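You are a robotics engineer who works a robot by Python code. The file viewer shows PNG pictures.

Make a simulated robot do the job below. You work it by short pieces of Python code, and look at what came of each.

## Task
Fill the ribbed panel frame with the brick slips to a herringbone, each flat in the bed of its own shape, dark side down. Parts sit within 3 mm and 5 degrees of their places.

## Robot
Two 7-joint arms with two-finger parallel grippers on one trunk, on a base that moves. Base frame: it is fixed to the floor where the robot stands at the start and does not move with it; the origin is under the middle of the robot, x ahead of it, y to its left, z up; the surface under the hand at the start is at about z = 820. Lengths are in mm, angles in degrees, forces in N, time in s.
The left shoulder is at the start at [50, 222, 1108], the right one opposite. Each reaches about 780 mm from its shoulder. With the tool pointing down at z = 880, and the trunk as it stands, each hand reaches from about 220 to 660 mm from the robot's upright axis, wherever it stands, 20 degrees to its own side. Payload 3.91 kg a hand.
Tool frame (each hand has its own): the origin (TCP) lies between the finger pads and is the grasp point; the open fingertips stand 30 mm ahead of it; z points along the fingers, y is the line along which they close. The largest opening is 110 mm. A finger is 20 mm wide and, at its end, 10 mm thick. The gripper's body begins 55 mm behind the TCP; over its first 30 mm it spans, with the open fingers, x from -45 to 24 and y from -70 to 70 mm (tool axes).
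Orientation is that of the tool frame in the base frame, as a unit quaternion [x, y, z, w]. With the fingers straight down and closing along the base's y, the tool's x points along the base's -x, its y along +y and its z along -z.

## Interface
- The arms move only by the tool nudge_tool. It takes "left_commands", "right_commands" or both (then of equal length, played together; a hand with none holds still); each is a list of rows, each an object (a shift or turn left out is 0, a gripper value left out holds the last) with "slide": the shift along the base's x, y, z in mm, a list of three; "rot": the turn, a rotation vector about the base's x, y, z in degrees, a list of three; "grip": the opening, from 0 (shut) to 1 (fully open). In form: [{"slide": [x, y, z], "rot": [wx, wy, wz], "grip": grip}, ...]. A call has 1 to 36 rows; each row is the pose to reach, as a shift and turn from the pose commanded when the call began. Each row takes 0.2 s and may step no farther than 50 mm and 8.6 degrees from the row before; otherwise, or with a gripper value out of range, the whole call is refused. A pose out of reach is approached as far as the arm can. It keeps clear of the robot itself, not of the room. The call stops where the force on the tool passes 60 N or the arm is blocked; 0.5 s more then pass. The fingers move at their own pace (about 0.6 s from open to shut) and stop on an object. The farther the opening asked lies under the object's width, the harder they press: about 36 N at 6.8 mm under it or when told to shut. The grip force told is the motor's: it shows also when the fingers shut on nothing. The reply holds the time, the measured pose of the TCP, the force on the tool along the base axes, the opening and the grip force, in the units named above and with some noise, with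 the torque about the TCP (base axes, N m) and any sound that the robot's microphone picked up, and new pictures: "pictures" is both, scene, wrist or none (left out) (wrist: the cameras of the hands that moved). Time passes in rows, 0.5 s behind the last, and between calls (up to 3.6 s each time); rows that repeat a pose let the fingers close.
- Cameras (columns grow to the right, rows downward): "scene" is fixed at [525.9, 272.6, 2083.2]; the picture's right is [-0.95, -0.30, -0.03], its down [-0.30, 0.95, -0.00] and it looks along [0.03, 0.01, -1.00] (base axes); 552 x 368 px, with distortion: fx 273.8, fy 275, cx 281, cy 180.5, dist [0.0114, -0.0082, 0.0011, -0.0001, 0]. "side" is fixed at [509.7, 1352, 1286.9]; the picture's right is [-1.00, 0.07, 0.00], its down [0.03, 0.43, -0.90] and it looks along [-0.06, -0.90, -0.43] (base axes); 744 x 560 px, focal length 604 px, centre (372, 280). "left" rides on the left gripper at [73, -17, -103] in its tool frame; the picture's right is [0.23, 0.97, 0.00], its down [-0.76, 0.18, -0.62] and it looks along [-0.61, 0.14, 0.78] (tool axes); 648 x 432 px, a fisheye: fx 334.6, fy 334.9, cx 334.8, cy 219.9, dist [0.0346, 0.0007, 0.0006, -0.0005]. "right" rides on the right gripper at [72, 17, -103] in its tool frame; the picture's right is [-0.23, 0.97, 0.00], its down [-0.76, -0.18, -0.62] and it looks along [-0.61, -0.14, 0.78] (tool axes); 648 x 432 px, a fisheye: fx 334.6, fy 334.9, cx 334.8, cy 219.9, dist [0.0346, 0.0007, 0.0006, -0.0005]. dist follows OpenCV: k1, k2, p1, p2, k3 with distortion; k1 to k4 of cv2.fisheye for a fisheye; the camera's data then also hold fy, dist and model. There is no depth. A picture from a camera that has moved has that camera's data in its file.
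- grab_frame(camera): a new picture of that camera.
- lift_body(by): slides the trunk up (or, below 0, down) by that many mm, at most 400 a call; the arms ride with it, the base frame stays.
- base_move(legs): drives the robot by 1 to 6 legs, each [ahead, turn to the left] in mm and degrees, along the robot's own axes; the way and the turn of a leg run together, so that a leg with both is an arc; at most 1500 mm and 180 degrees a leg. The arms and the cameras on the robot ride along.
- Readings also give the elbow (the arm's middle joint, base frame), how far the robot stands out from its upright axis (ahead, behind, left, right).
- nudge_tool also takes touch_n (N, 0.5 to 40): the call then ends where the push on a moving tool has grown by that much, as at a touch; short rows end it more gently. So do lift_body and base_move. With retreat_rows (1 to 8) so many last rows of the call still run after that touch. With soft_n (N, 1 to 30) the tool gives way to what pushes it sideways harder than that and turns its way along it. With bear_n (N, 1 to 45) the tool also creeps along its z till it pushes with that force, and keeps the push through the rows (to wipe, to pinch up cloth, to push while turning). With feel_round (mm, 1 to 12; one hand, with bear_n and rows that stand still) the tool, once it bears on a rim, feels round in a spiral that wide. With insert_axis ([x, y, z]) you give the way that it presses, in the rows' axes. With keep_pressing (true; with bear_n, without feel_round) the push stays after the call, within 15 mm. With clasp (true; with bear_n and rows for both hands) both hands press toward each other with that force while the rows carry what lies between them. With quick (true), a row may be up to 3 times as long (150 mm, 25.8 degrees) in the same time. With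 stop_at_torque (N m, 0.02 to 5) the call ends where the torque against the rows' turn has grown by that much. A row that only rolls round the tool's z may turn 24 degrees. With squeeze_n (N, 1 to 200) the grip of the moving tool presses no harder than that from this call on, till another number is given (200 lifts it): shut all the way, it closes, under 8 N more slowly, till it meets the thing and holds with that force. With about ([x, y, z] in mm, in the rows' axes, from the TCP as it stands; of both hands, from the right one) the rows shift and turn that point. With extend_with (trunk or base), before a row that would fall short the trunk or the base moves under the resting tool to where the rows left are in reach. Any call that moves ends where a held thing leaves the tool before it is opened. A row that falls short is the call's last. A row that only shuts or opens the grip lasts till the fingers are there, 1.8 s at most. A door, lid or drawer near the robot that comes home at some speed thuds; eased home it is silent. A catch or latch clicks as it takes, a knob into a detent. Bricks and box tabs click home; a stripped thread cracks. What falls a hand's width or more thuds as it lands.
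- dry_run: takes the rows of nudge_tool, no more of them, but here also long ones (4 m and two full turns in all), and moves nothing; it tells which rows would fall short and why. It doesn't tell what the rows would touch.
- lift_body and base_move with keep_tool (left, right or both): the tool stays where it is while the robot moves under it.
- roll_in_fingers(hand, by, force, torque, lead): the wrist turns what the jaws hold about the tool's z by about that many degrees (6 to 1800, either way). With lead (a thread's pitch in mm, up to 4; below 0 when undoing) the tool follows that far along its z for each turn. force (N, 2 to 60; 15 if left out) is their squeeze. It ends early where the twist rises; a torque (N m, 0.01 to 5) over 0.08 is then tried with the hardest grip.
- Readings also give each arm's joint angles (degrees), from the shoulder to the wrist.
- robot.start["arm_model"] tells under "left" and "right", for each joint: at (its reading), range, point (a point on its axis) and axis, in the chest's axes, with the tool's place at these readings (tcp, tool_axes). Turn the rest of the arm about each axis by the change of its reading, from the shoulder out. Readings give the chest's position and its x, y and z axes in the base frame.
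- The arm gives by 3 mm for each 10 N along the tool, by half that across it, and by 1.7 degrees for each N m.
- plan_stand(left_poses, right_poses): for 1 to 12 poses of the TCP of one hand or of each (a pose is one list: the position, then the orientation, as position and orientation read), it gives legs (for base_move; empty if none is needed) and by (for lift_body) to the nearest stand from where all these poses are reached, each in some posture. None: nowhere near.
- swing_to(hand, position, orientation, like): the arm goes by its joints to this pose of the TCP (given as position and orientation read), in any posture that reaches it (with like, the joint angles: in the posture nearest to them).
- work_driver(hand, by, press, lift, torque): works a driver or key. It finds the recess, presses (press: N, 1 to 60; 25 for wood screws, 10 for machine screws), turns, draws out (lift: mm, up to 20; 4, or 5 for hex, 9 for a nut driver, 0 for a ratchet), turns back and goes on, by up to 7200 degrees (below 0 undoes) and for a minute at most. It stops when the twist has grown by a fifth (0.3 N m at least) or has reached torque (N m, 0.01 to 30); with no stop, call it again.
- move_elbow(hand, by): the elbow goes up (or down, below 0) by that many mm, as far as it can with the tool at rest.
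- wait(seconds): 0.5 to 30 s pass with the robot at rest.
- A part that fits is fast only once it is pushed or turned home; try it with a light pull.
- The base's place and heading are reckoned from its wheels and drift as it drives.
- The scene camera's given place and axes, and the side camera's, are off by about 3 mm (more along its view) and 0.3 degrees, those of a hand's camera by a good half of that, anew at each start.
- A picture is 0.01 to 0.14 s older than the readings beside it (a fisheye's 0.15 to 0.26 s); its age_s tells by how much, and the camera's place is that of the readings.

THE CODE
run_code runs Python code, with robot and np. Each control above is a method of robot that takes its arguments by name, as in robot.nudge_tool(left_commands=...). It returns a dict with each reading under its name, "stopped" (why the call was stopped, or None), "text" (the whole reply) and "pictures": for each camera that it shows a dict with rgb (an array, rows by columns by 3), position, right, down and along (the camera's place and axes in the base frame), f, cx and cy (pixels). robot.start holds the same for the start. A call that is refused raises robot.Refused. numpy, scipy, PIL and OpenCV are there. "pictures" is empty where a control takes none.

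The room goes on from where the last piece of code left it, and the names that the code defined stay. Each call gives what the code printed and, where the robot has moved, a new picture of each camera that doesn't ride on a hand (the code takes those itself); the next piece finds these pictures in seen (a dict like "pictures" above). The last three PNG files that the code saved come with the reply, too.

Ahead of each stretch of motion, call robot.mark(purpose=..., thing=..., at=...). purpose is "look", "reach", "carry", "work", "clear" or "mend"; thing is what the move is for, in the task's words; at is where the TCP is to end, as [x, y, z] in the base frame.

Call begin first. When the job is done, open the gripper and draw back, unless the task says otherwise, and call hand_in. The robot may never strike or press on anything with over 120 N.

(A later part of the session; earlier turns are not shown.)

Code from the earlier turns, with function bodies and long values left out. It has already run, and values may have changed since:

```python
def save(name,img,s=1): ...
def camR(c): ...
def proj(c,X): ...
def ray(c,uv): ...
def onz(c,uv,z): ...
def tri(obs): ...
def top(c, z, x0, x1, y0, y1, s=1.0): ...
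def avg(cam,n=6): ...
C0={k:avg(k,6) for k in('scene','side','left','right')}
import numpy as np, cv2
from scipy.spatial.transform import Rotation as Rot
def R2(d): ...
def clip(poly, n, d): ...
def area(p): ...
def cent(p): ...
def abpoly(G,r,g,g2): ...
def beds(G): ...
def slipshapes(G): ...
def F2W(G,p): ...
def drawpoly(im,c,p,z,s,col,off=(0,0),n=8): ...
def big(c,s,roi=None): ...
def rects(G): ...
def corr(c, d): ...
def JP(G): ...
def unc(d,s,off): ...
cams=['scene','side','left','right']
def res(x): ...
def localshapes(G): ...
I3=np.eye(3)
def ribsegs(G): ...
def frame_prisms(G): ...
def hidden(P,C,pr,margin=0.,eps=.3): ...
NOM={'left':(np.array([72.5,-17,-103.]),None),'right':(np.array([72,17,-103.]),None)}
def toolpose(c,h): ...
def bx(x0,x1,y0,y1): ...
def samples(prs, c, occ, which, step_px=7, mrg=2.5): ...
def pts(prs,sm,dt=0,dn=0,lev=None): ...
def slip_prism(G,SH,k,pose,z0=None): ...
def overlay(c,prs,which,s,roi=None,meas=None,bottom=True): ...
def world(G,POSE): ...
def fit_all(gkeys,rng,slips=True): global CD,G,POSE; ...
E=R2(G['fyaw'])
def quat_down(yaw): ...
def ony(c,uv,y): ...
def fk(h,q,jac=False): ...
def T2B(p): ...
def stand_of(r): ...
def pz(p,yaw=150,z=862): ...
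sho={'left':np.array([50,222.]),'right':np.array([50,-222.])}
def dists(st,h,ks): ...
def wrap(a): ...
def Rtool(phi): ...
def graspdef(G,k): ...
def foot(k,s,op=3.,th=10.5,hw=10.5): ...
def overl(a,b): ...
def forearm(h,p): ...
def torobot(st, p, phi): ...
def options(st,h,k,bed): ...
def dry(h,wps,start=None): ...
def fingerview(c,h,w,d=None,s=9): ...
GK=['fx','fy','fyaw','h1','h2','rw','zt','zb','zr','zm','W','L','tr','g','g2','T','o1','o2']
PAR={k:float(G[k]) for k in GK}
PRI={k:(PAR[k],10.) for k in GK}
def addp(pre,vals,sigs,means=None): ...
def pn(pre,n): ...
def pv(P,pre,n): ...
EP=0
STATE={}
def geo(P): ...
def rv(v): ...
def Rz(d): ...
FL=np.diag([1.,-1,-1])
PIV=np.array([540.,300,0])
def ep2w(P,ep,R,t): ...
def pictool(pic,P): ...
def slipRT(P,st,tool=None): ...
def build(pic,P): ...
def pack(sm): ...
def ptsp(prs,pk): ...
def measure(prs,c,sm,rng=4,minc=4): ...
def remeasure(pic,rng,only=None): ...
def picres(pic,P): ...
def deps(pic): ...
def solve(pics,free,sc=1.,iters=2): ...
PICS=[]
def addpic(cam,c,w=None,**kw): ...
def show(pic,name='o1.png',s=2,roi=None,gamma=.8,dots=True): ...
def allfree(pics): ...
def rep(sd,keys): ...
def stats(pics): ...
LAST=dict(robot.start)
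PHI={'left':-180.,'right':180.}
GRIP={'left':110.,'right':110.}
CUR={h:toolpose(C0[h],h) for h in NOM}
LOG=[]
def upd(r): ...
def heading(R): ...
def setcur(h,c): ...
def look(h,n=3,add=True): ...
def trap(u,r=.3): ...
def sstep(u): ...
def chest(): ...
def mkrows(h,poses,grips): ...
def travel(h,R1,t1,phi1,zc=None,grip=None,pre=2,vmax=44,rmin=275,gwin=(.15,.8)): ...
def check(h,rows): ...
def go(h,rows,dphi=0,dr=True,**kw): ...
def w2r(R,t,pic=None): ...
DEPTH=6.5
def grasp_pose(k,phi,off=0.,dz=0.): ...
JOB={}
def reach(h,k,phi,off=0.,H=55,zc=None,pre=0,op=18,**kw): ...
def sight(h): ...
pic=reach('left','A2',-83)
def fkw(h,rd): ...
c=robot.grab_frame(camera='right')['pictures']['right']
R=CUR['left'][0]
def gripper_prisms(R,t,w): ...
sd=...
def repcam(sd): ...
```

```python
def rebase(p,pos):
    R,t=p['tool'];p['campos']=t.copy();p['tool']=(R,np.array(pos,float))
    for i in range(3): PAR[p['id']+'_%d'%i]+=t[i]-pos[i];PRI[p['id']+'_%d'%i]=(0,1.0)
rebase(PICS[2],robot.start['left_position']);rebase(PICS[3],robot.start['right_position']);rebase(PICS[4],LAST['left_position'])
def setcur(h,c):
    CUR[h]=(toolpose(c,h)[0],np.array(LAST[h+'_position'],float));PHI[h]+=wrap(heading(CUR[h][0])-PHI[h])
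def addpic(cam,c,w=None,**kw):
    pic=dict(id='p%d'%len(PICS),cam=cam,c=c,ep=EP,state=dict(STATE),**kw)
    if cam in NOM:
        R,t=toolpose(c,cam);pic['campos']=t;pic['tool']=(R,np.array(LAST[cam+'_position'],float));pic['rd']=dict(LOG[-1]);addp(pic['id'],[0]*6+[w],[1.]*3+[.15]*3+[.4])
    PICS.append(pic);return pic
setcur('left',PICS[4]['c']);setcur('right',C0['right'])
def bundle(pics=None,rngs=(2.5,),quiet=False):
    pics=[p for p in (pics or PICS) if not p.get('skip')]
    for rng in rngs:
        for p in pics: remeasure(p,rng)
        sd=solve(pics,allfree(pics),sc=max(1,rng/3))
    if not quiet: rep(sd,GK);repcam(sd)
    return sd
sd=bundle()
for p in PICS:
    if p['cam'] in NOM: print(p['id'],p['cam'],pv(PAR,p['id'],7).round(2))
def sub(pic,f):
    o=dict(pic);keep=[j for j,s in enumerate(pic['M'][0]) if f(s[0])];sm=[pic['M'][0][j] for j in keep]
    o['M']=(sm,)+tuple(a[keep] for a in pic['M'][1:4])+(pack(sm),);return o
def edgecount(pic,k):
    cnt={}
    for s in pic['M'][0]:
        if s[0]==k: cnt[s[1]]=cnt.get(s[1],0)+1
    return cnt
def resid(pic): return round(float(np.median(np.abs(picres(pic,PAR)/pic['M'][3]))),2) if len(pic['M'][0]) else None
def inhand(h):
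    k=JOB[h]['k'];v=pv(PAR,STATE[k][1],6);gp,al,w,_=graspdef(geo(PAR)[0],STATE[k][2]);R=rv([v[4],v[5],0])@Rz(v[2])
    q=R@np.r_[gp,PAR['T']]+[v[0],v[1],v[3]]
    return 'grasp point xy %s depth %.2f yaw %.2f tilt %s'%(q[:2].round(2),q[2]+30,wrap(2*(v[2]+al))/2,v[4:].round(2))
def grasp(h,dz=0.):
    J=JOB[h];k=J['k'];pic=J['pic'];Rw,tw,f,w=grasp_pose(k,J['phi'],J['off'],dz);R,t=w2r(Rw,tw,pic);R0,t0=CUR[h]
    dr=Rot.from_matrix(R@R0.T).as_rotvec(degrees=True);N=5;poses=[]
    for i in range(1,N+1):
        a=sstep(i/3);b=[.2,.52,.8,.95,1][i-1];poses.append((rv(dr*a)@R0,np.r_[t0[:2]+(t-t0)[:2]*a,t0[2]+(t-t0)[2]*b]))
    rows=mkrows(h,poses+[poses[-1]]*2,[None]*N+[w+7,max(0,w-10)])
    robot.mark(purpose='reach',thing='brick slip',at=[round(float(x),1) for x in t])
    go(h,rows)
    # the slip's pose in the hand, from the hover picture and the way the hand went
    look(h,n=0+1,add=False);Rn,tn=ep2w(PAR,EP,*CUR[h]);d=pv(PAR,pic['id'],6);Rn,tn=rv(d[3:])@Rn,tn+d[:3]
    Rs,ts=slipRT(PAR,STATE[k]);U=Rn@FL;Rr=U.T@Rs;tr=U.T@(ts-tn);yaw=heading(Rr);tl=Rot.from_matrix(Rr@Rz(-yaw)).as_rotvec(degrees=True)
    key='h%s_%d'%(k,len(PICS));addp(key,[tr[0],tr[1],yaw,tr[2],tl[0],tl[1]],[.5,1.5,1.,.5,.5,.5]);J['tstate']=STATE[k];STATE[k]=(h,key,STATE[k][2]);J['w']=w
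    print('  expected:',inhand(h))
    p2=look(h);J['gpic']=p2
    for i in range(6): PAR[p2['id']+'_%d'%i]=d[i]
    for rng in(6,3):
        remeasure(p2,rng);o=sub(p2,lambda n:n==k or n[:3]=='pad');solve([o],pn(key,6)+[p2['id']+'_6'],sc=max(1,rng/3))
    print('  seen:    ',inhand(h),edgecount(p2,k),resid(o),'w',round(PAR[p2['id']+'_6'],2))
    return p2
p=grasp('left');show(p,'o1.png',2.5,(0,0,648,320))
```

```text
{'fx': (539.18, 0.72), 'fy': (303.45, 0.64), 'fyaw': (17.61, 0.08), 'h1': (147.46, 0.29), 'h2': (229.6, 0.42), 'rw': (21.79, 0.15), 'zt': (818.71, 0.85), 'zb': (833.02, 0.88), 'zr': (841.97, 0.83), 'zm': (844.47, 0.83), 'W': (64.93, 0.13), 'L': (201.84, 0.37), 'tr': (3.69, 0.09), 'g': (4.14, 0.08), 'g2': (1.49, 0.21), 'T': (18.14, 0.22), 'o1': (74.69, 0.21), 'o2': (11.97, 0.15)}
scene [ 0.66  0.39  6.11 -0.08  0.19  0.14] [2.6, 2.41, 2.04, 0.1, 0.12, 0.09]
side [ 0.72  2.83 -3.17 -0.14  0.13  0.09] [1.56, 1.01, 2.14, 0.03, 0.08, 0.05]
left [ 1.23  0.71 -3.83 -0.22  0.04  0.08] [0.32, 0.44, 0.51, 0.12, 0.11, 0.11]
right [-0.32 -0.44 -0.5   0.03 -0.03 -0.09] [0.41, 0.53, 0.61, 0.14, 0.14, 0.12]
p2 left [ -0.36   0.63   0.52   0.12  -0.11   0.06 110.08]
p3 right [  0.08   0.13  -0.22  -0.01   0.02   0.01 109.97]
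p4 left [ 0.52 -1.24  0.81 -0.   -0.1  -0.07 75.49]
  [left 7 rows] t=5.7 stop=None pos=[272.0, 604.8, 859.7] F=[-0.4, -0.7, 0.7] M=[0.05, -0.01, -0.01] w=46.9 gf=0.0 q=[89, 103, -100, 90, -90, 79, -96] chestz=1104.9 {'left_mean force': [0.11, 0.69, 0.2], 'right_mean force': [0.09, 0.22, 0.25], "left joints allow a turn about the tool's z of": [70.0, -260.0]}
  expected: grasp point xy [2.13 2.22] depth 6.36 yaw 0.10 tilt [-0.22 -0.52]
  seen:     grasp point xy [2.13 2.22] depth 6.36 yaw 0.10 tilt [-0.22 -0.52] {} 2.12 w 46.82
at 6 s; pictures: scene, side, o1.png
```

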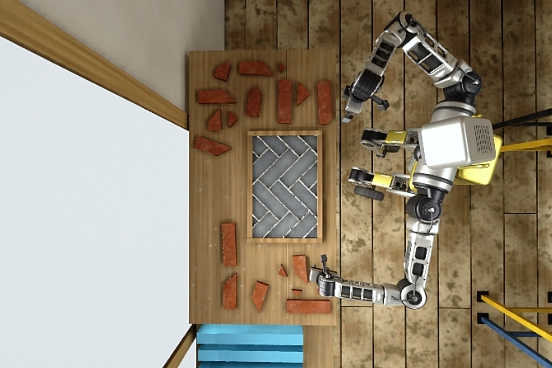

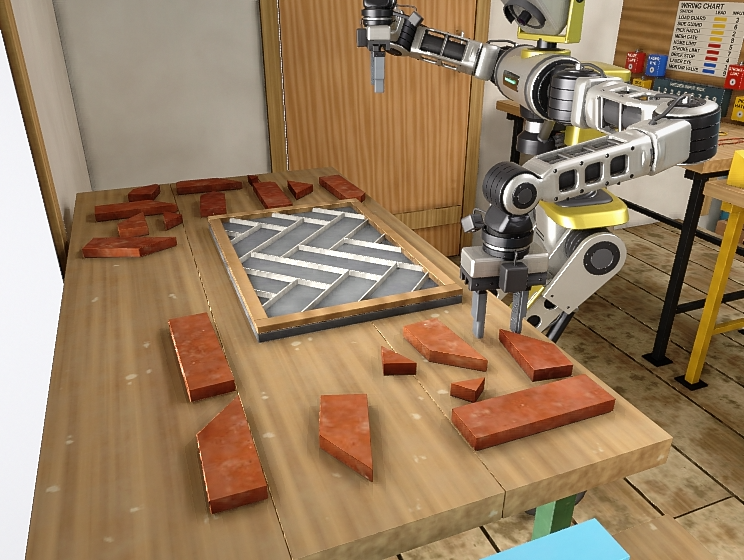

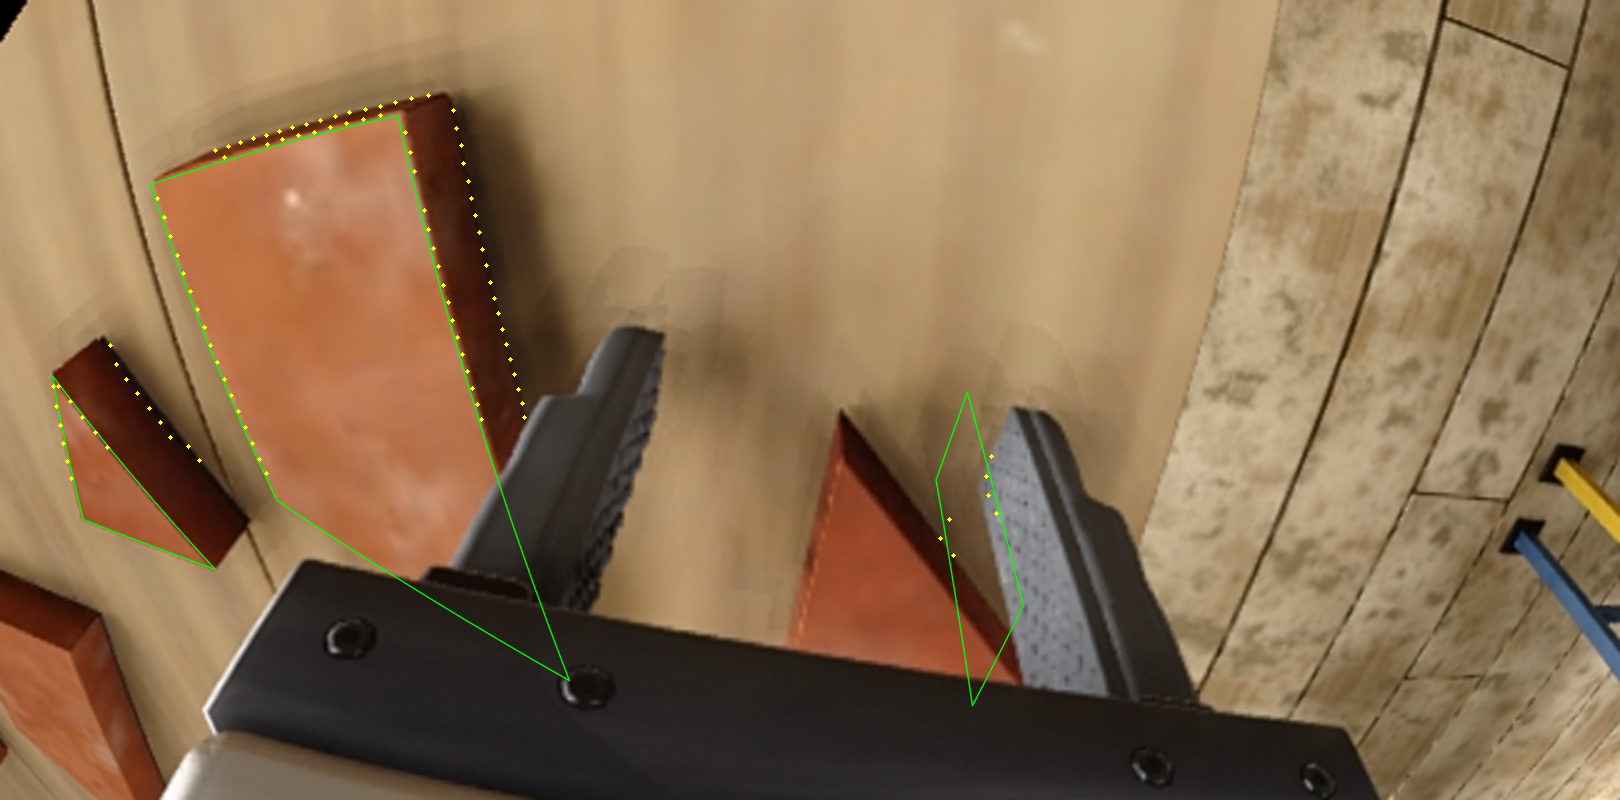

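```python
print(LAST['text'])
r=robot.grab_frame(camera='left');c=r['pictures']['left'];print(r['text'],r['taken'],c['age_s'],toolpose(c,'left')[1].round(2))
save('o1.png',c['rgb'],2)
sdv=avg('side',3);save('o2.png',np.hstack([big(C0['side'],5,(440,250,600,420)),big(sdv,5,(440,250,600,420))]))
save('o3.png',np.hstack([big(PICS[5]['c'],9,(265,235,345,325)),big(seen['scene'],9,(265,235,345,325))]))
```

```text
time: 5.7
left_position: [272.0, 604.8, 859.7]
left_orientation: [0.75, -0.661, -0.002, -0.003]
left_contact_force: [-0.4, -0.7, 0.7]
left_mean force: [0.11, 0.69, 0.2]
left_moment: [0.05, -0.01, -0.01]
left_gripper_width: 46.9
left_finger_force: 0.0
left_joint angles: [89.2, 103.1, -99.6, 89.5, -90.1, 79.4, -96.4]
left_elbow: [3.1, 516.1, 1100.0]
right_position: [400.2, -54.0, 1113.1]
right_orientation: [0.0, 1.0, 0.0, 0.001]
right_contact_force: [0.2, 0.3, 0.2]
right_mean force: [0.09, 0.22, 0.25]
right_moment: [0.0, 0.01, -0.02]
right_gripper_width: 109.7
right_finger_force: 0.1
right_joint angles: [102.9, 19.5, -68.1, 92.1, -75.6, 115.2, -101.8]
right_elbow: [327.6, -303.7, 1177.6]
left joints allow a turn about the tool's z of: [70.0, -260.0]
trunk travel left (down, up): [-350.0, 132.0]
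robot x, y, heading: [3.5, 0.5, -0.1]
stands out: [445.0, 293.0, 651.0, 371.0]
chest position: [0.7, 0.3, 1104.9]
chest axes: [[1.0, 0.0, 0.0], [0.0, 1.0, 0.0], [0.0, 0.0, 1.0]]
taken  0.256 [272.77 604.52 859.54]
at 6 s; pictures: o1.png, o2.png, o3.png
```

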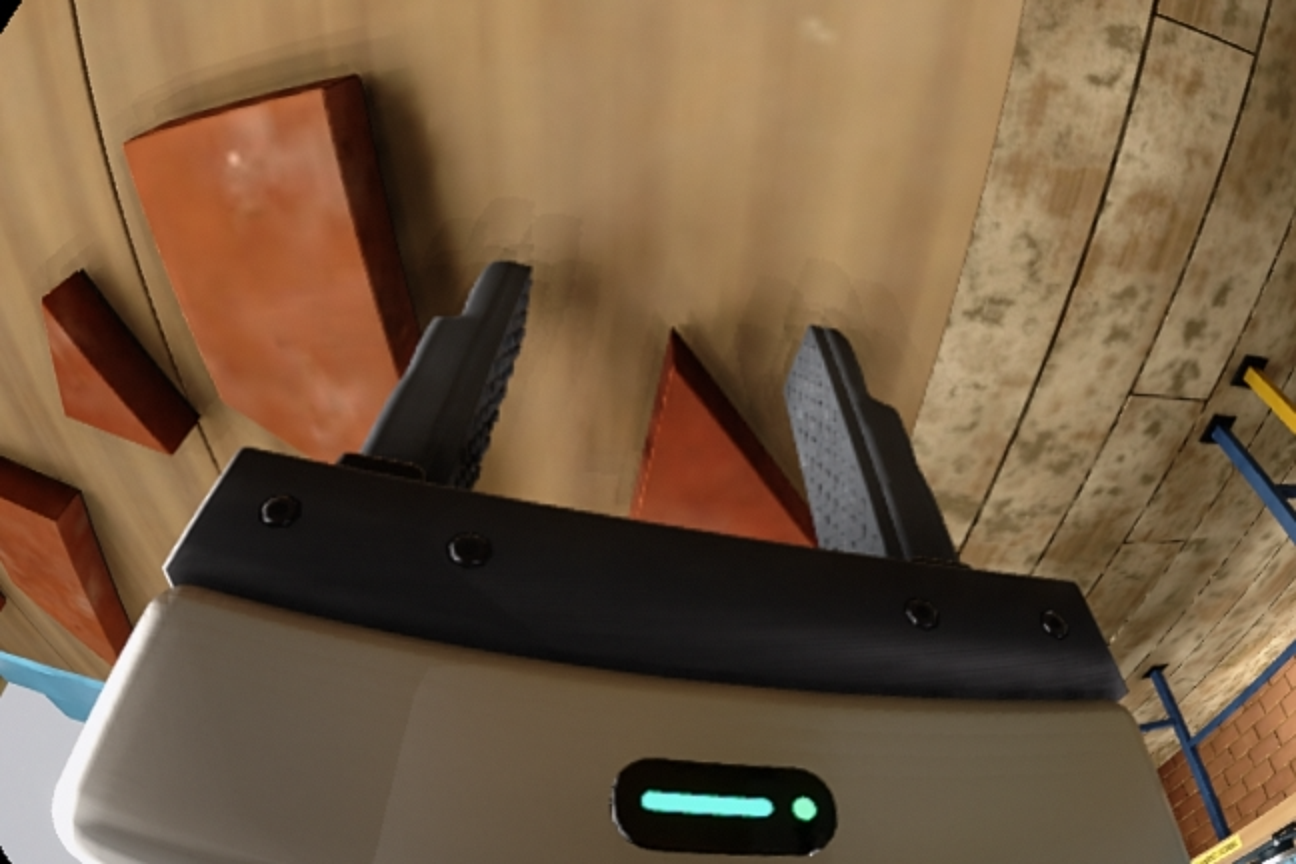

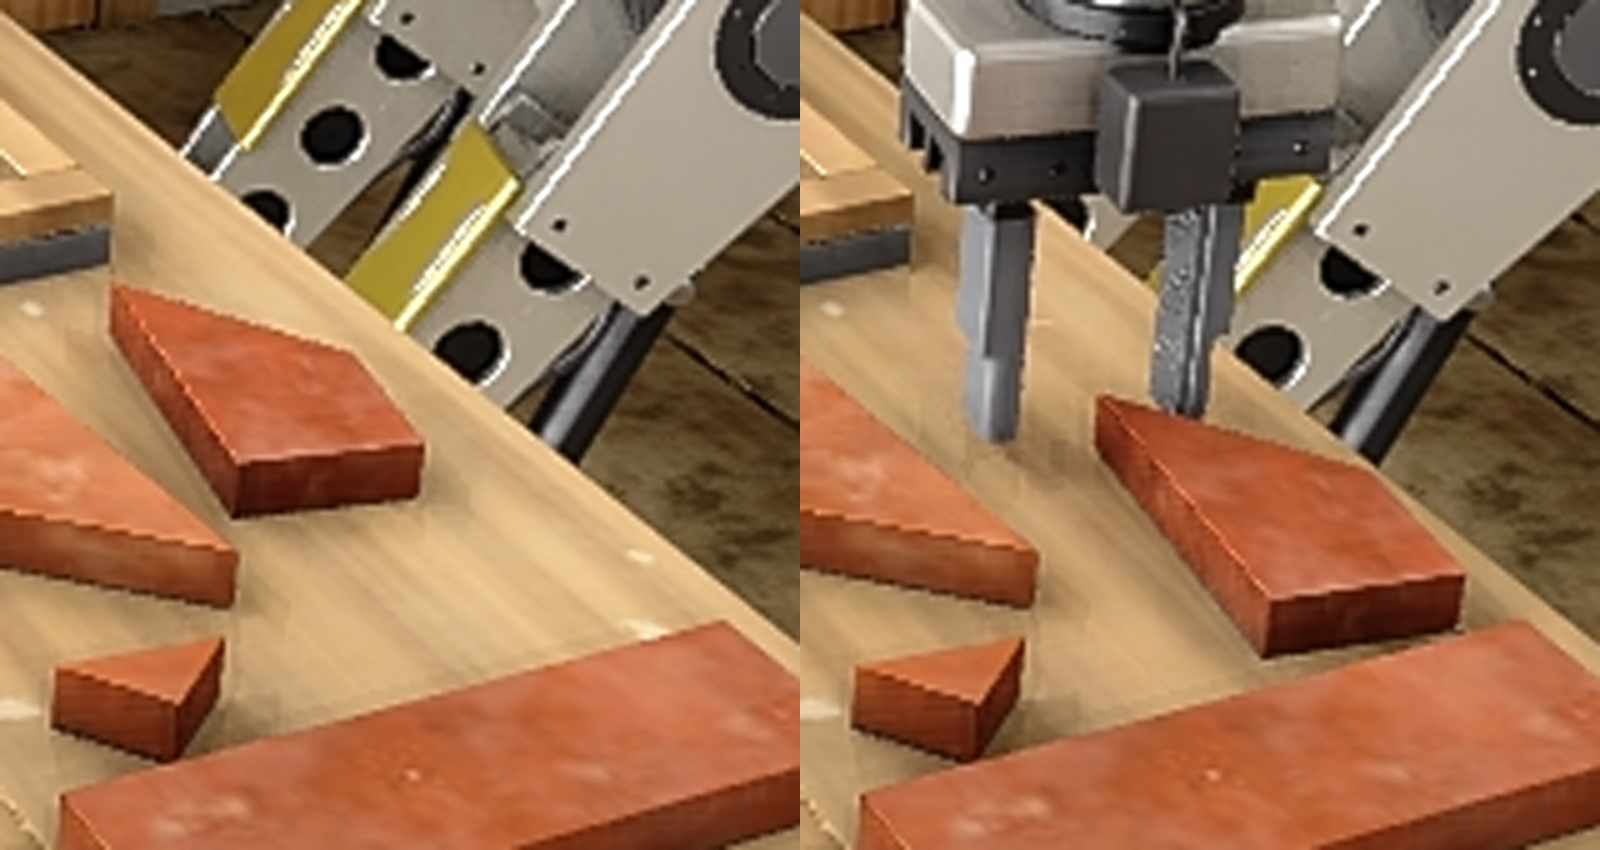

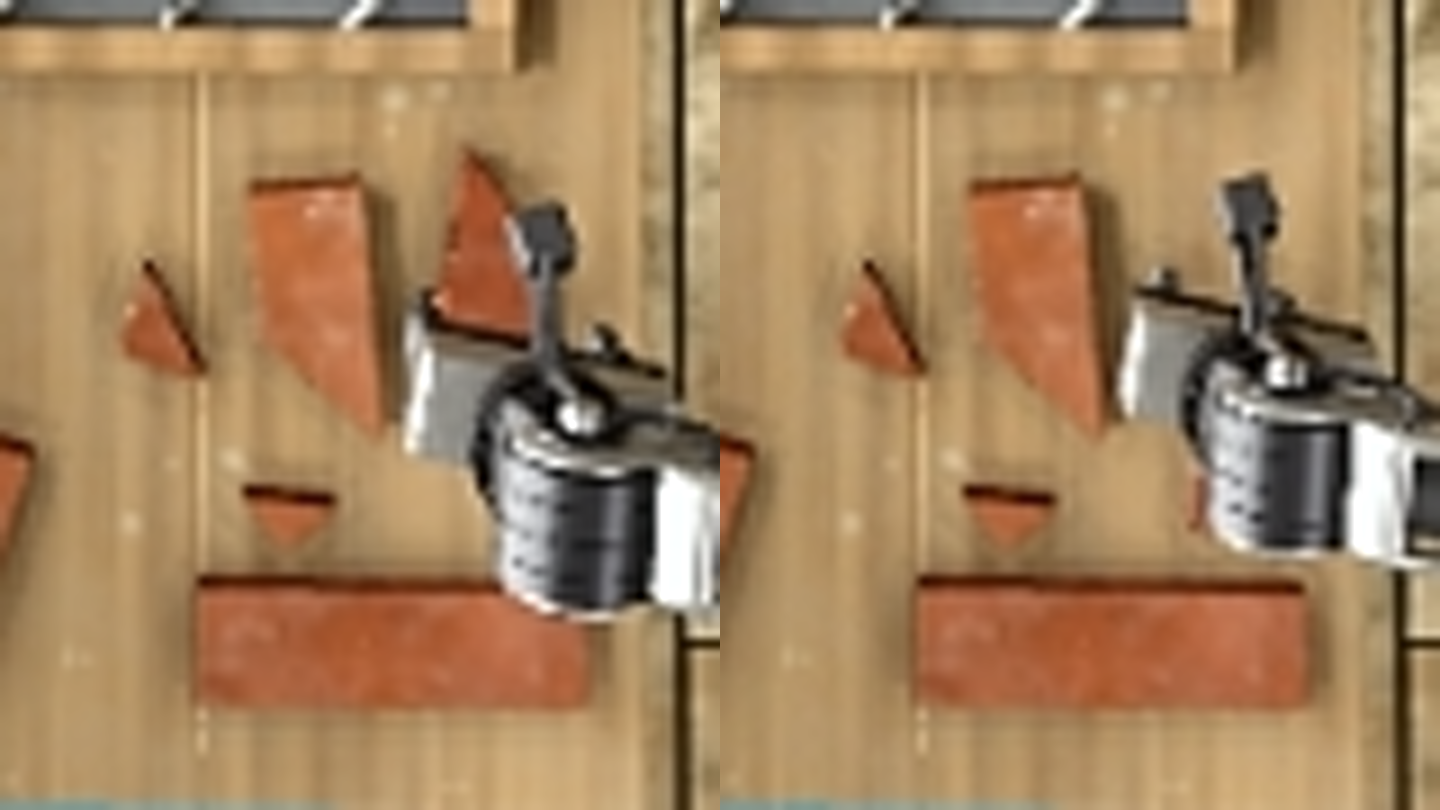

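```python
J=JOB['left'];gp_=J['gpic'];gp_['skip']=True
STATE['A2']=J['tstate']
Rw,tw,f,w=grasp_pose('A2',J['phi']);R,t=w2r(Rw,tw,J['pic']);print('aim',t.round(2),R[:,2].round(4),f,'got',CUR['left'][1],CUR['left'][0][:,2].round(4),PHI['left'],Rot.from_quat(LAST['left_orientation']).as_matrix()[:,2].round(4))
print('hover',J['pic']['tool'][1],J['pic']['tool'][0][:,2].round(4))
cside=build(PICS[1],PAR)[0]
cor=onz(cside,(np.array([[1100-800,397],[1267-800,600],[1464-800,575]])+.5)/5-.5+[440,250],PAR['zt']+PAR['T'])[:,:2]
cor0=onz(cside,(np.array([[112,284],[238,462],[423,443]])+.5)/5-.5+[440,250],PAR['zt']+PAR['T'])[:,:2]
print((cor-cor0).round(1))
v=pv(PAR,'tA2',3);addp('tA2b',np.r_[v[:2]+(cor-cor0).mean(0),v[2],0,0,0],[10,10,10,1e-3,1e-3,1e-3]);STATE['A2']=('table','tA2b','A2')
ps=addpic('side',sdv,s=1.,occ=gripper_prisms(*CUR['left'],47))
for rng in(6,3):
    remeasure(ps,rng,only=lambda k:k in('A2','B0'));solve([sub(ps,lambda n:n=='A2')],pn('tA2b',3))
print(pv(PAR,'tA2b',3),pv(PAR,'tA2b',2)@E,'B0 res',resid(sub(ps,lambda n:n=='B0')))
show(ps,'o1.png',6,(440,290,640,460))
ps['skip']=True
```

```text
aim [274.52 603.18 859.55] [-0.0017  0.0001 -1.    ] -82.86846444132553 got [272.  604.8 859.7] [ 0.001   0.0095 -1.    ] -82.90054210499169 [ 0.001   0.0071 -1.    ]
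hover [275.8 600.8 915.4] [-0.0019 -0.0042 -1.    ]
[[-40.6  72.1]
 [-43.1  71.1]
 [-43.7  69.7]]
[235.91390728 672.44365875  53.98540316] [428.74302656 569.22338587] B0 res 0.11
at 6 s; pictures: o1.png
```

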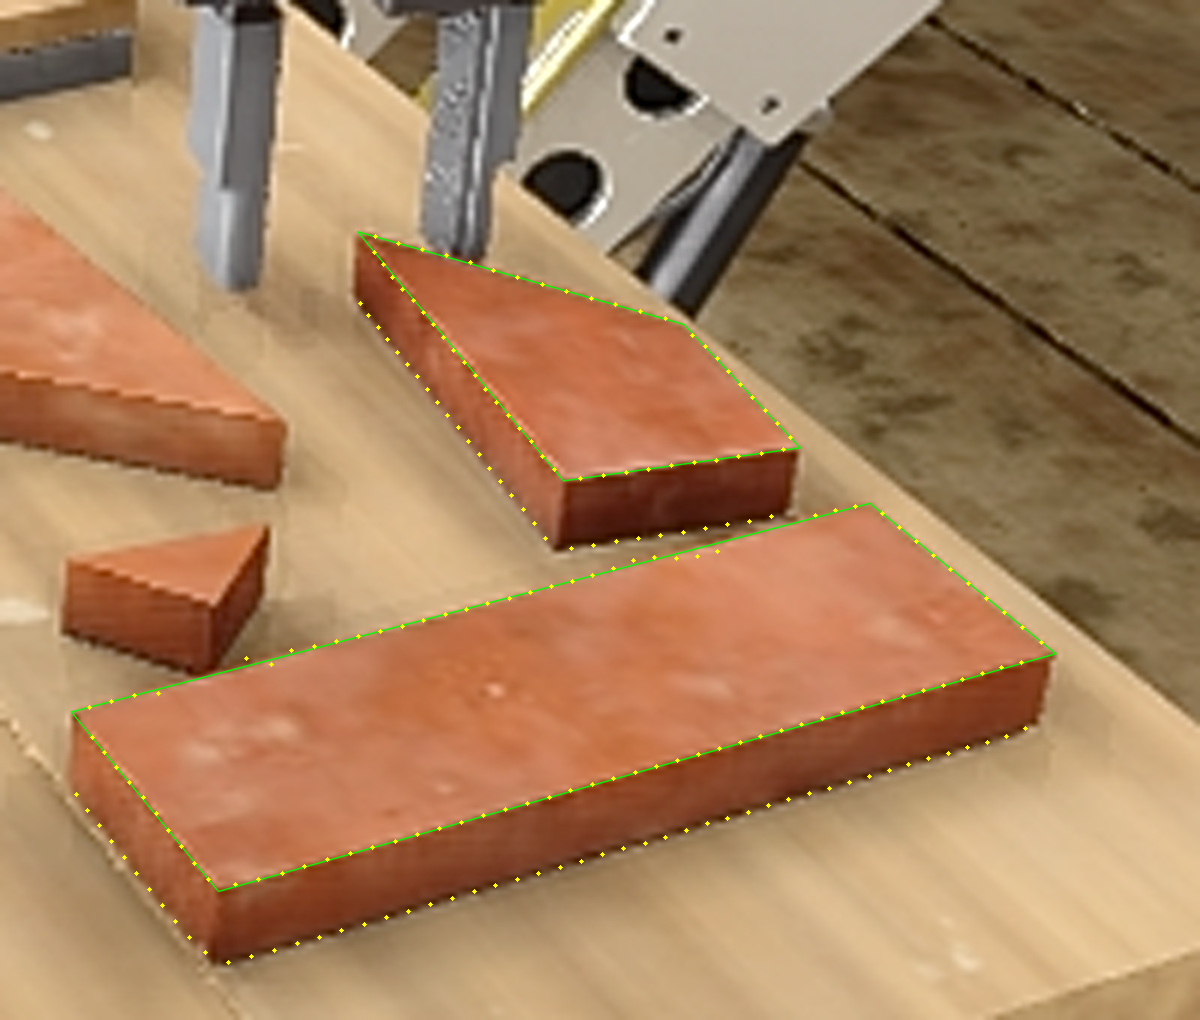

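```python
CMD={'left':(rv(np.degrees([0.0043,0,0]))@Rtool(-82.87),np.array([274.4,603.0,859.3])),'right':(Rtool(180),np.array([400.2,-54.,1113.1]))}
print(CMD['left'][0][:,2])
import inspect
def mkrows(h,poses,grips):
    R0,t0=CMD[h];rows=[]
    for (R,t),g in zip(poses,grips):
        r=dict(slide=[round(float(x),2) for x in t-t0],rot=[round(float(x),3) for x in Rot.from_matrix(R@R0.T).as_rotvec(degrees=True)])
        if g is not None: r['grip']=float(np.clip(g/110,0,1))
        rows.append(r)
    return rows
_travel=travel
def travel(h,*a,**k):
    keep=CUR[h];CUR[h]=CMD[h]
    try: return _travel(h,*a,**k)
    finally: CUR[h]=keep
_go=go;ERR=[]
def go(h,rows,dphi=0,dr=True,**kw):
    r=_go(h,rows,dphi,dr,**kw);R0,t0=CMD[h];CMD[h]=(rv(rows[-1]['rot'])@R0,t0+rows[-1]['slide'])
    Rr=Rot.from_quat(r[h+'_orientation']).as_matrix();e=np.r_[np.array(r[h+'_position'])-CMD[h][1],Rot.from_matrix(Rr@CMD[h][0].T).as_rotvec(degrees=True)]
    ERR.append((h,e));print('  reading - aim',e.round(2))
    if r['stopped']: print('  STOPPED',r['stopped']);CMD[h]=(Rr,np.array(r[h+'_position'],float))
    return r
def reach(h,k,phi,off=0.,H=55,zc=None,pre=0,op=18,purpose='reach',**kw):
    R,t,f,w=grasp_pose(k,phi,off);R,t=w2r(R,t);JOB[h]=dict(k=k,phi=f,off=off,op=op,purpose=purpose)
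    rows,dp=travel(h,R,t+[0,0,H],f,zc=zc,grip=w+op,pre=pre,**kw)
    robot.mark(purpose=purpose,thing='brick slip',at=[round(float(x),1) for x in t])
    go(h,rows,dp);return sight(h)
def sight(h):
    k=JOB[h]['k'];pic=look(h);v0=pv(PAR,STATE[k][1],3);JOB[h]['pic']=pic
    for rng in(12,6,3):
        remeasure(pic,rng);o=sub(pic,lambda n:n==k or n[:3]=='pad')
        sd=solve([o],pn(STATE[k][1],3)+(pn(pic['id'],7) if rng<12 else []),sc=max(1,rng/3))
    print('  slip',k,'moved by',(pv(PAR,STATE[k][1],3)-v0).round(2),'pic',pv(PAR,pic['id'],7).round(2),'edges',edgecount(pic,k),'res',resid(o),'cam-read',(pic['campos']-pic['tool'][1]).round(1))
    return pic
pic=reach('left','A2',-82,H=45,zc=905,pre=2,purpose='mend',gwin=(.35,.75))
show(pic)
```

```text
[ 0.          0.00429999 -0.99999076]
  [left 5 rows] t=7.2 stop=None pos=[230.8, 674.3, 905.3] F=[0.2, 0.4, 0.6] M=[0.02, -0.03, 0.03] w=74.5 gf=0.1 q=[95, 106, -96, 76, -91, 89, -111] chestz=1106.7 {"left joints allow a turn about the tool's z of": [60.0, -280.0]}
  reading - aim [-1.61  2.52 -0.05 -0.06 -0.25  0.1 ]
  slip A2 moved by [-3.56  2.9  -0.  ] pic [ 0.04 -0.02 -1.03  0.   -0.01 -0.   74.99] edges {0: 12, 1: 12, 2: 32, 3: 27} res 0.17 cam-read [1.1 0.7 0.4]
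at 7 s; pictures: scene, side, o1.png
```

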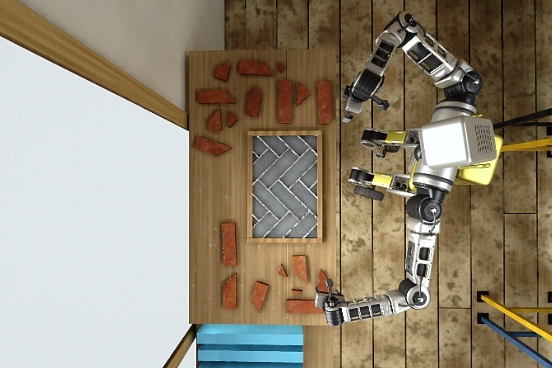

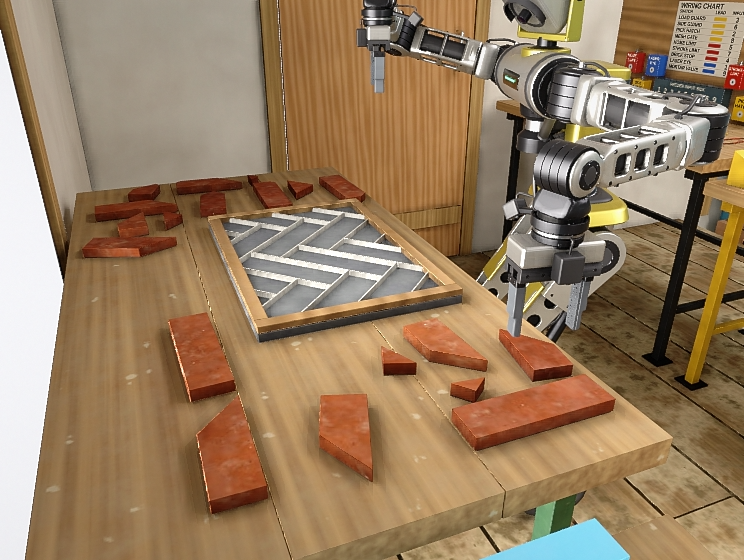

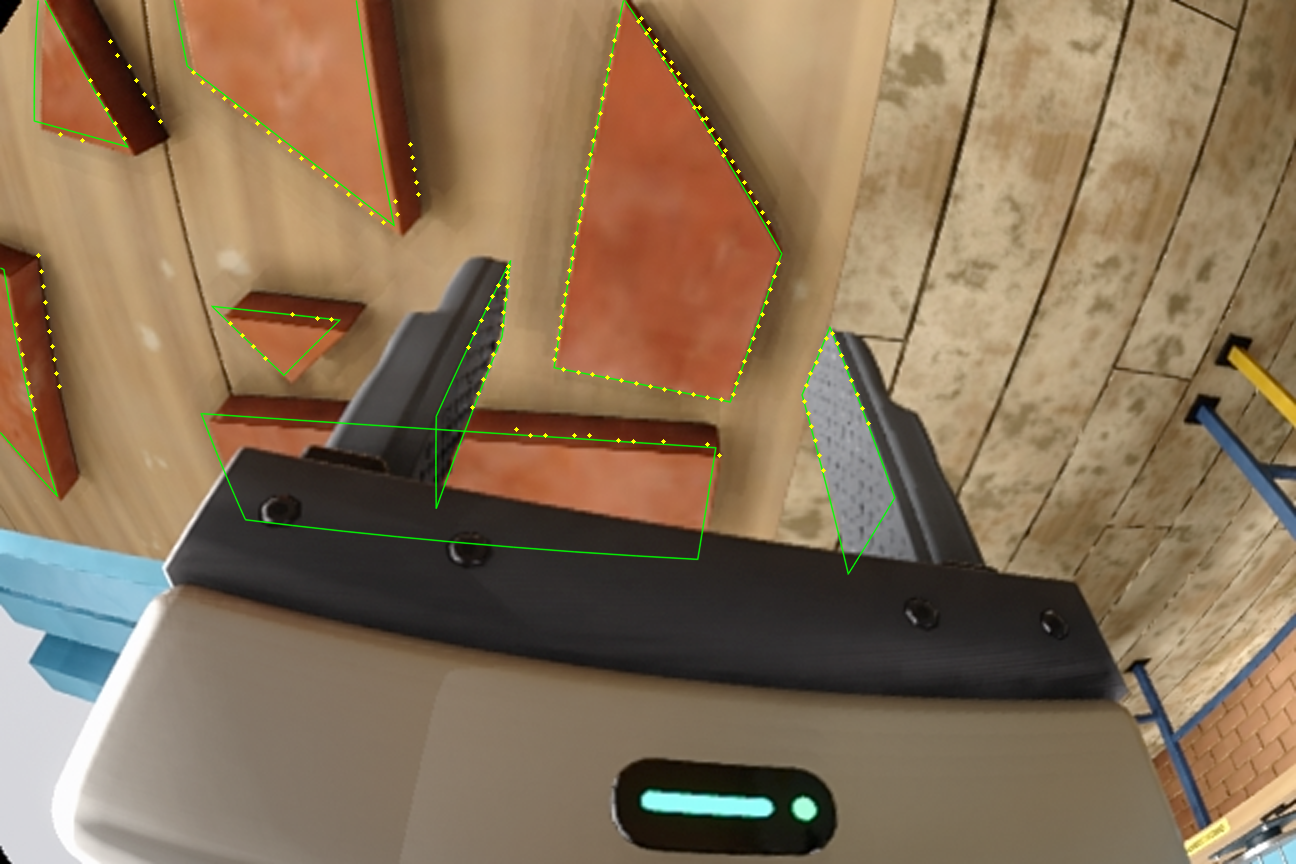

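```python
pic['skip']=True
r=robot.wait(seconds=0.5);upd(r);print(r['time'],r['left_position'],r['left_orientation'],r['left_joint angles'],r['chest position'],r['robot x, y, heading'])
pic=sight('left')
print(pv(PAR,'tA2b',3))
show(pic)
```

```text
7.7 [230.7, 674.2, 905.3] [0.761, -0.648, 0.001, -0.001] [95.2, 105.5, -95.5, 75.8, -91.2, 88.9, -110.5] [-0.4, 0.8, 1106.7] [3.5, 0.5, -0.1]
  slip A2 moved by [ 1.56 -3.42  0.04] pic [ 0.02  0.02 -1.1   0.    0.   -0.   74.98] edges {0: 13, 1: 12, 2: 19, 3: 26} res 0.22 cam-read [1.  0.6 0.4]
[233.90536237 671.92237364  54.02104538]
at 8 s; pictures: scene, side, o1.png
```

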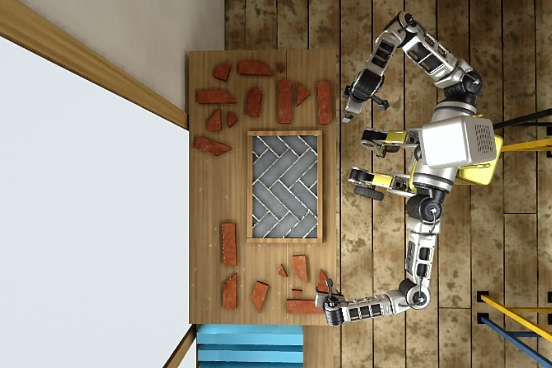

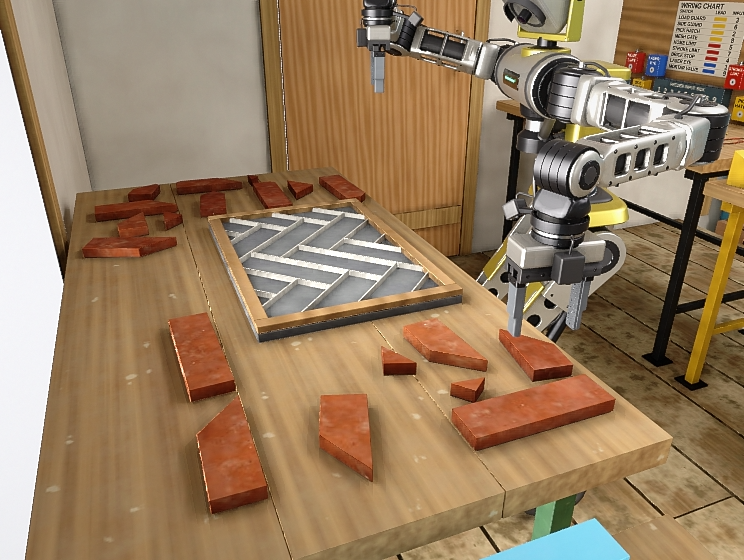

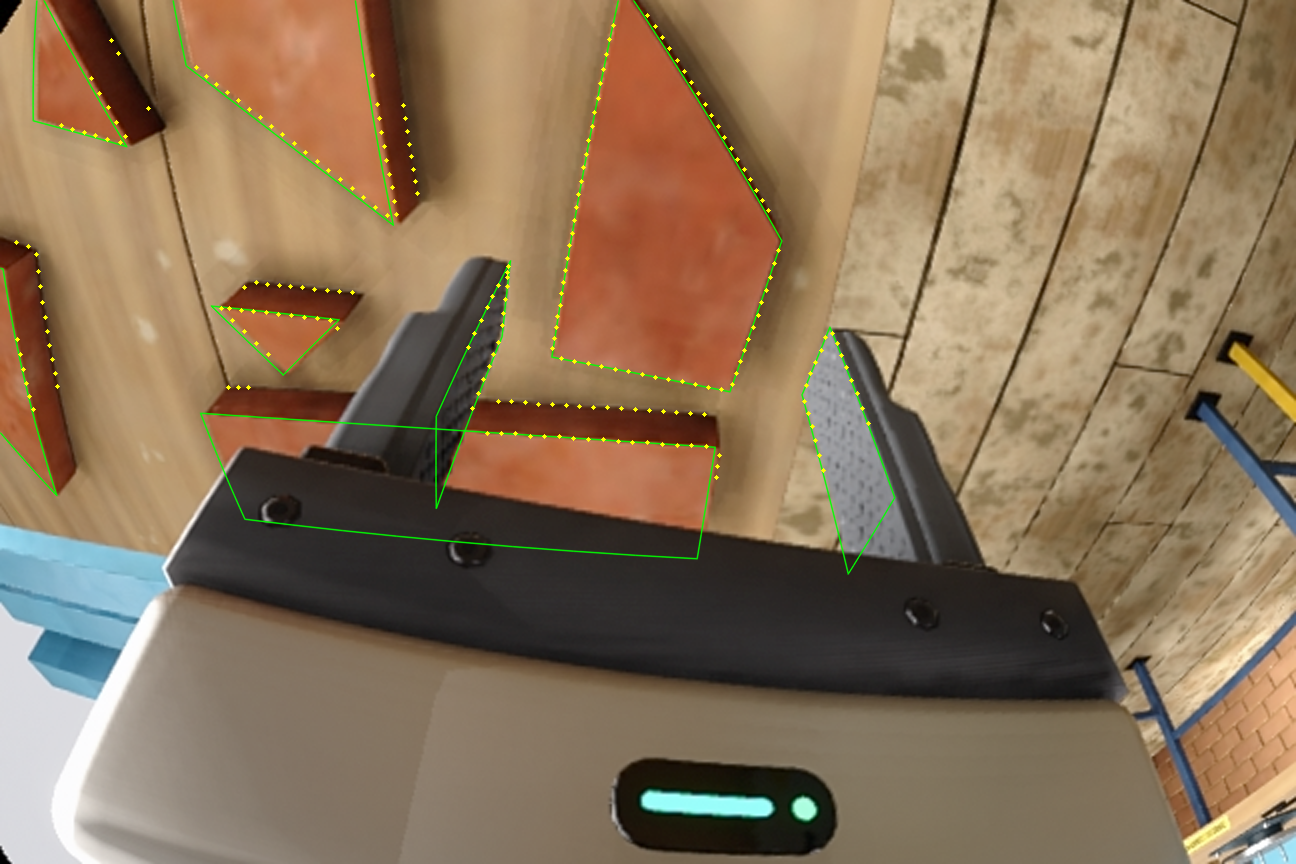

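```python
for i in range(3): PRI['p4_%d'%i]=(0,5.)
CMD['left']=(CMD['left'][0],CMD['left'][1]+[-2.0,2.1,0.1])
_go2=go
def go(h,rows,dphi=0,dr=True,learn=.35,**kw):
    r=_go2(h,rows,dphi,dr,**kw)
    if not r['stopped']:
        e=ERR[-1][1];CMD[h]=(rv(e[3:]*learn*.6)@CMD[h][0],CMD[h][1]+e[:3]*learn)
    return r
def settle(): upd(robot.wait(seconds=0.5))
sd=bundle()
for p in PICS:
    if p['cam'] in NOM and not p.get('skip'): print(p['id'],p['cam'],pv(PAR,p['id'],7).round(2))
def grasp(h,dz=0.):
    J=JOB[h];k=J['k'];pic=J['pic'];Rw,tw,f,w=grasp_pose(k,J['phi'],J['off'],dz);R,t=w2r(Rw,tw,pic);R0,t0=CMD[h]
    dr=Rot.from_matrix(R@R0.T).as_rotvec(degrees=True);N=5;poses=[]
    for i in range(1,N+1):
        a=sstep(i/3);b=[.2,.52,.8,.95,1][i-1];poses.append((rv(dr*a)@R0,np.r_[t0[:2]+(t-t0)[:2]*a,t0[2]+(t-t0)[2]*b]))
    rows=mkrows(h,poses+[poses[-1]]*2,[None]*N+[w+7,max(0,w-10)])
    robot.mark(purpose=J.get('purpose','reach'),thing='brick slip',at=[round(float(x),1) for x in t])
    go(h,rows,learn=0);J['w']=w
    settle();print('  width',LAST[h+'_gripper_width'],'of',round(w,1),'force',LAST[h+'_finger_force'],'pos',LAST[h+'_position'],'F',LAST.get(h+'_mean force'))
    if LAST[h+'_finger_force']<15 or abs(LAST[h+'_gripper_width']-w+1)>3.5: raise RuntimeError('grip not as expected')
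    return held(h)
def held(h):
    J=JOB[h];k=J['k'];pic=J['pic']
    p2=look(h);Rn,tn=ep2w(PAR,EP,*CUR[h]);d=pv(PAR,pic['id'],6);Rn,tn=rv(d[3:])@Rn,tn+d[:3]
    Rs,ts=slipRT(PAR,STATE[k]);U=Rn@FL;Rr=U.T@Rs;tr=U.T@(ts-tn);yaw=heading(Rr);tl=Rot.from_matrix(Rr@Rz(-yaw)).as_rotvec(degrees=True)
    key='h%s_%d'%(k,len(PICS));addp(key,[tr[0],tr[1],yaw,tr[2],tl[0],tl[1]],[.6,1.5,1.,.6,.5,.5]);J['tstate']=STATE[k];STATE[k]=(h,key,STATE[k][2]);p2['state']=dict(STATE)
    print('  expected:',inhand(h));J['gpic']=p2
    for i in range(6): PAR[p2['id']+'_%d'%i]=d[i]
    for rng in(7,3):
        remeasure(p2,rng);o=sub(p2,lambda n:n==k or n[:3]=='pad');solve([o],pn(key,6)+[p2['id']+'_6'],sc=max(1,rng/3))
    print('  seen:    ',inhand(h),edgecount(p2,k),resid(o),'w',round(PAR[p2['id']+'_6'],2))
    return p2
p=grasp('left');show(p,'o1.png',2.5,(0,0,648,320))
```

```text
{'fx': (538.74, 0.74), 'fy': (303.05, 0.64), 'fyaw': (17.67, 0.08), 'h1': (147.29, 0.28), 'h2': (229.38, 0.4), 'rw': (21.79, 0.15), 'zt': (819.34, 0.82), 'zb': (833.63, 0.85), 'zr': (842.55, 0.8), 'zm': (845.08, 0.8), 'W': (64.89, 0.12), 'L': (201.64, 0.36), 'tr': (3.7, 0.09), 'g': (4.11, 0.07), 'g2': (1.56, 0.2), 'T': (18.18, 0.19), 'o1': (74.69, 0.19), 'o2': (11.99, 0.15)}
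scene [ 0.71 -0.01  6.56 -0.09  0.21  0.08] [2.6, 2.4, 1.95, 0.1, 0.12, 0.09]
side [ 2.04  1.94 -2.23 -0.14  0.08  0.06] [1.53, 0.98, 2.01, 0.03, 0.07, 0.04]
left [ 1.09  0.66 -3.43 -0.22  0.08  0.06] [0.28, 0.4, 0.46, 0.12, 0.1, 0.1]
right [-0.38 -0.46 -0.57  0.01 -0.01 -0.11] [0.41, 0.53, 0.61, 0.14, 0.14, 0.12]
p2 left [ -0.79   0.22   1.13   0.09  -0.12   0.08 109.9 ]
p3 right [  0.09   0.    -0.09  -0.02   0.01   0.03 109.99]
p4 left [ 0.11 -2.56  1.8   0.02 -0.07 -0.05 75.36]
p9 left [ 1.2  -0.42 -0.36 -0.04 -0.02 -0.01 74.88]
  [left 7 rows] t=9.8 stop=None pos=[231.7, 671.7, 862.1] F=[-0.5, 0.4, -0.3] M=[-0.07, -0.01, -0.04] w=56.1 gf=34.6 q=[92, 105, -102, 76, -88, 80, -110] chestz=1106.7 {'left_mean force': [-0.1, 0.3, 0.17], 'right_mean force': [0.12, 0.13, 0.08], "left joints allow a turn about the tool's z of": [60.0, -280.0]}
  reading - aim [ 1.35  0.35  0.73 -0.03 -0.18  0.13]
  width 56.1 of 56.7 force 34.9 pos [231.7, 671.7, 862.1] F [-0.52, 0.22, 0.3]
  expected: grasp point xy [ 0.09 -1.47] depth 5.78 yaw -0.11 tilt [-0.2  0.1]
  seen:     grasp point xy [-0.23 -0.12] depth 5.87 yaw -0.11 tilt [-0.21  0.11] {1: 6, 2: 25, 3: 18} 0.11 w 56.43
at 10 s; pictures: scene, side, o1.png
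```

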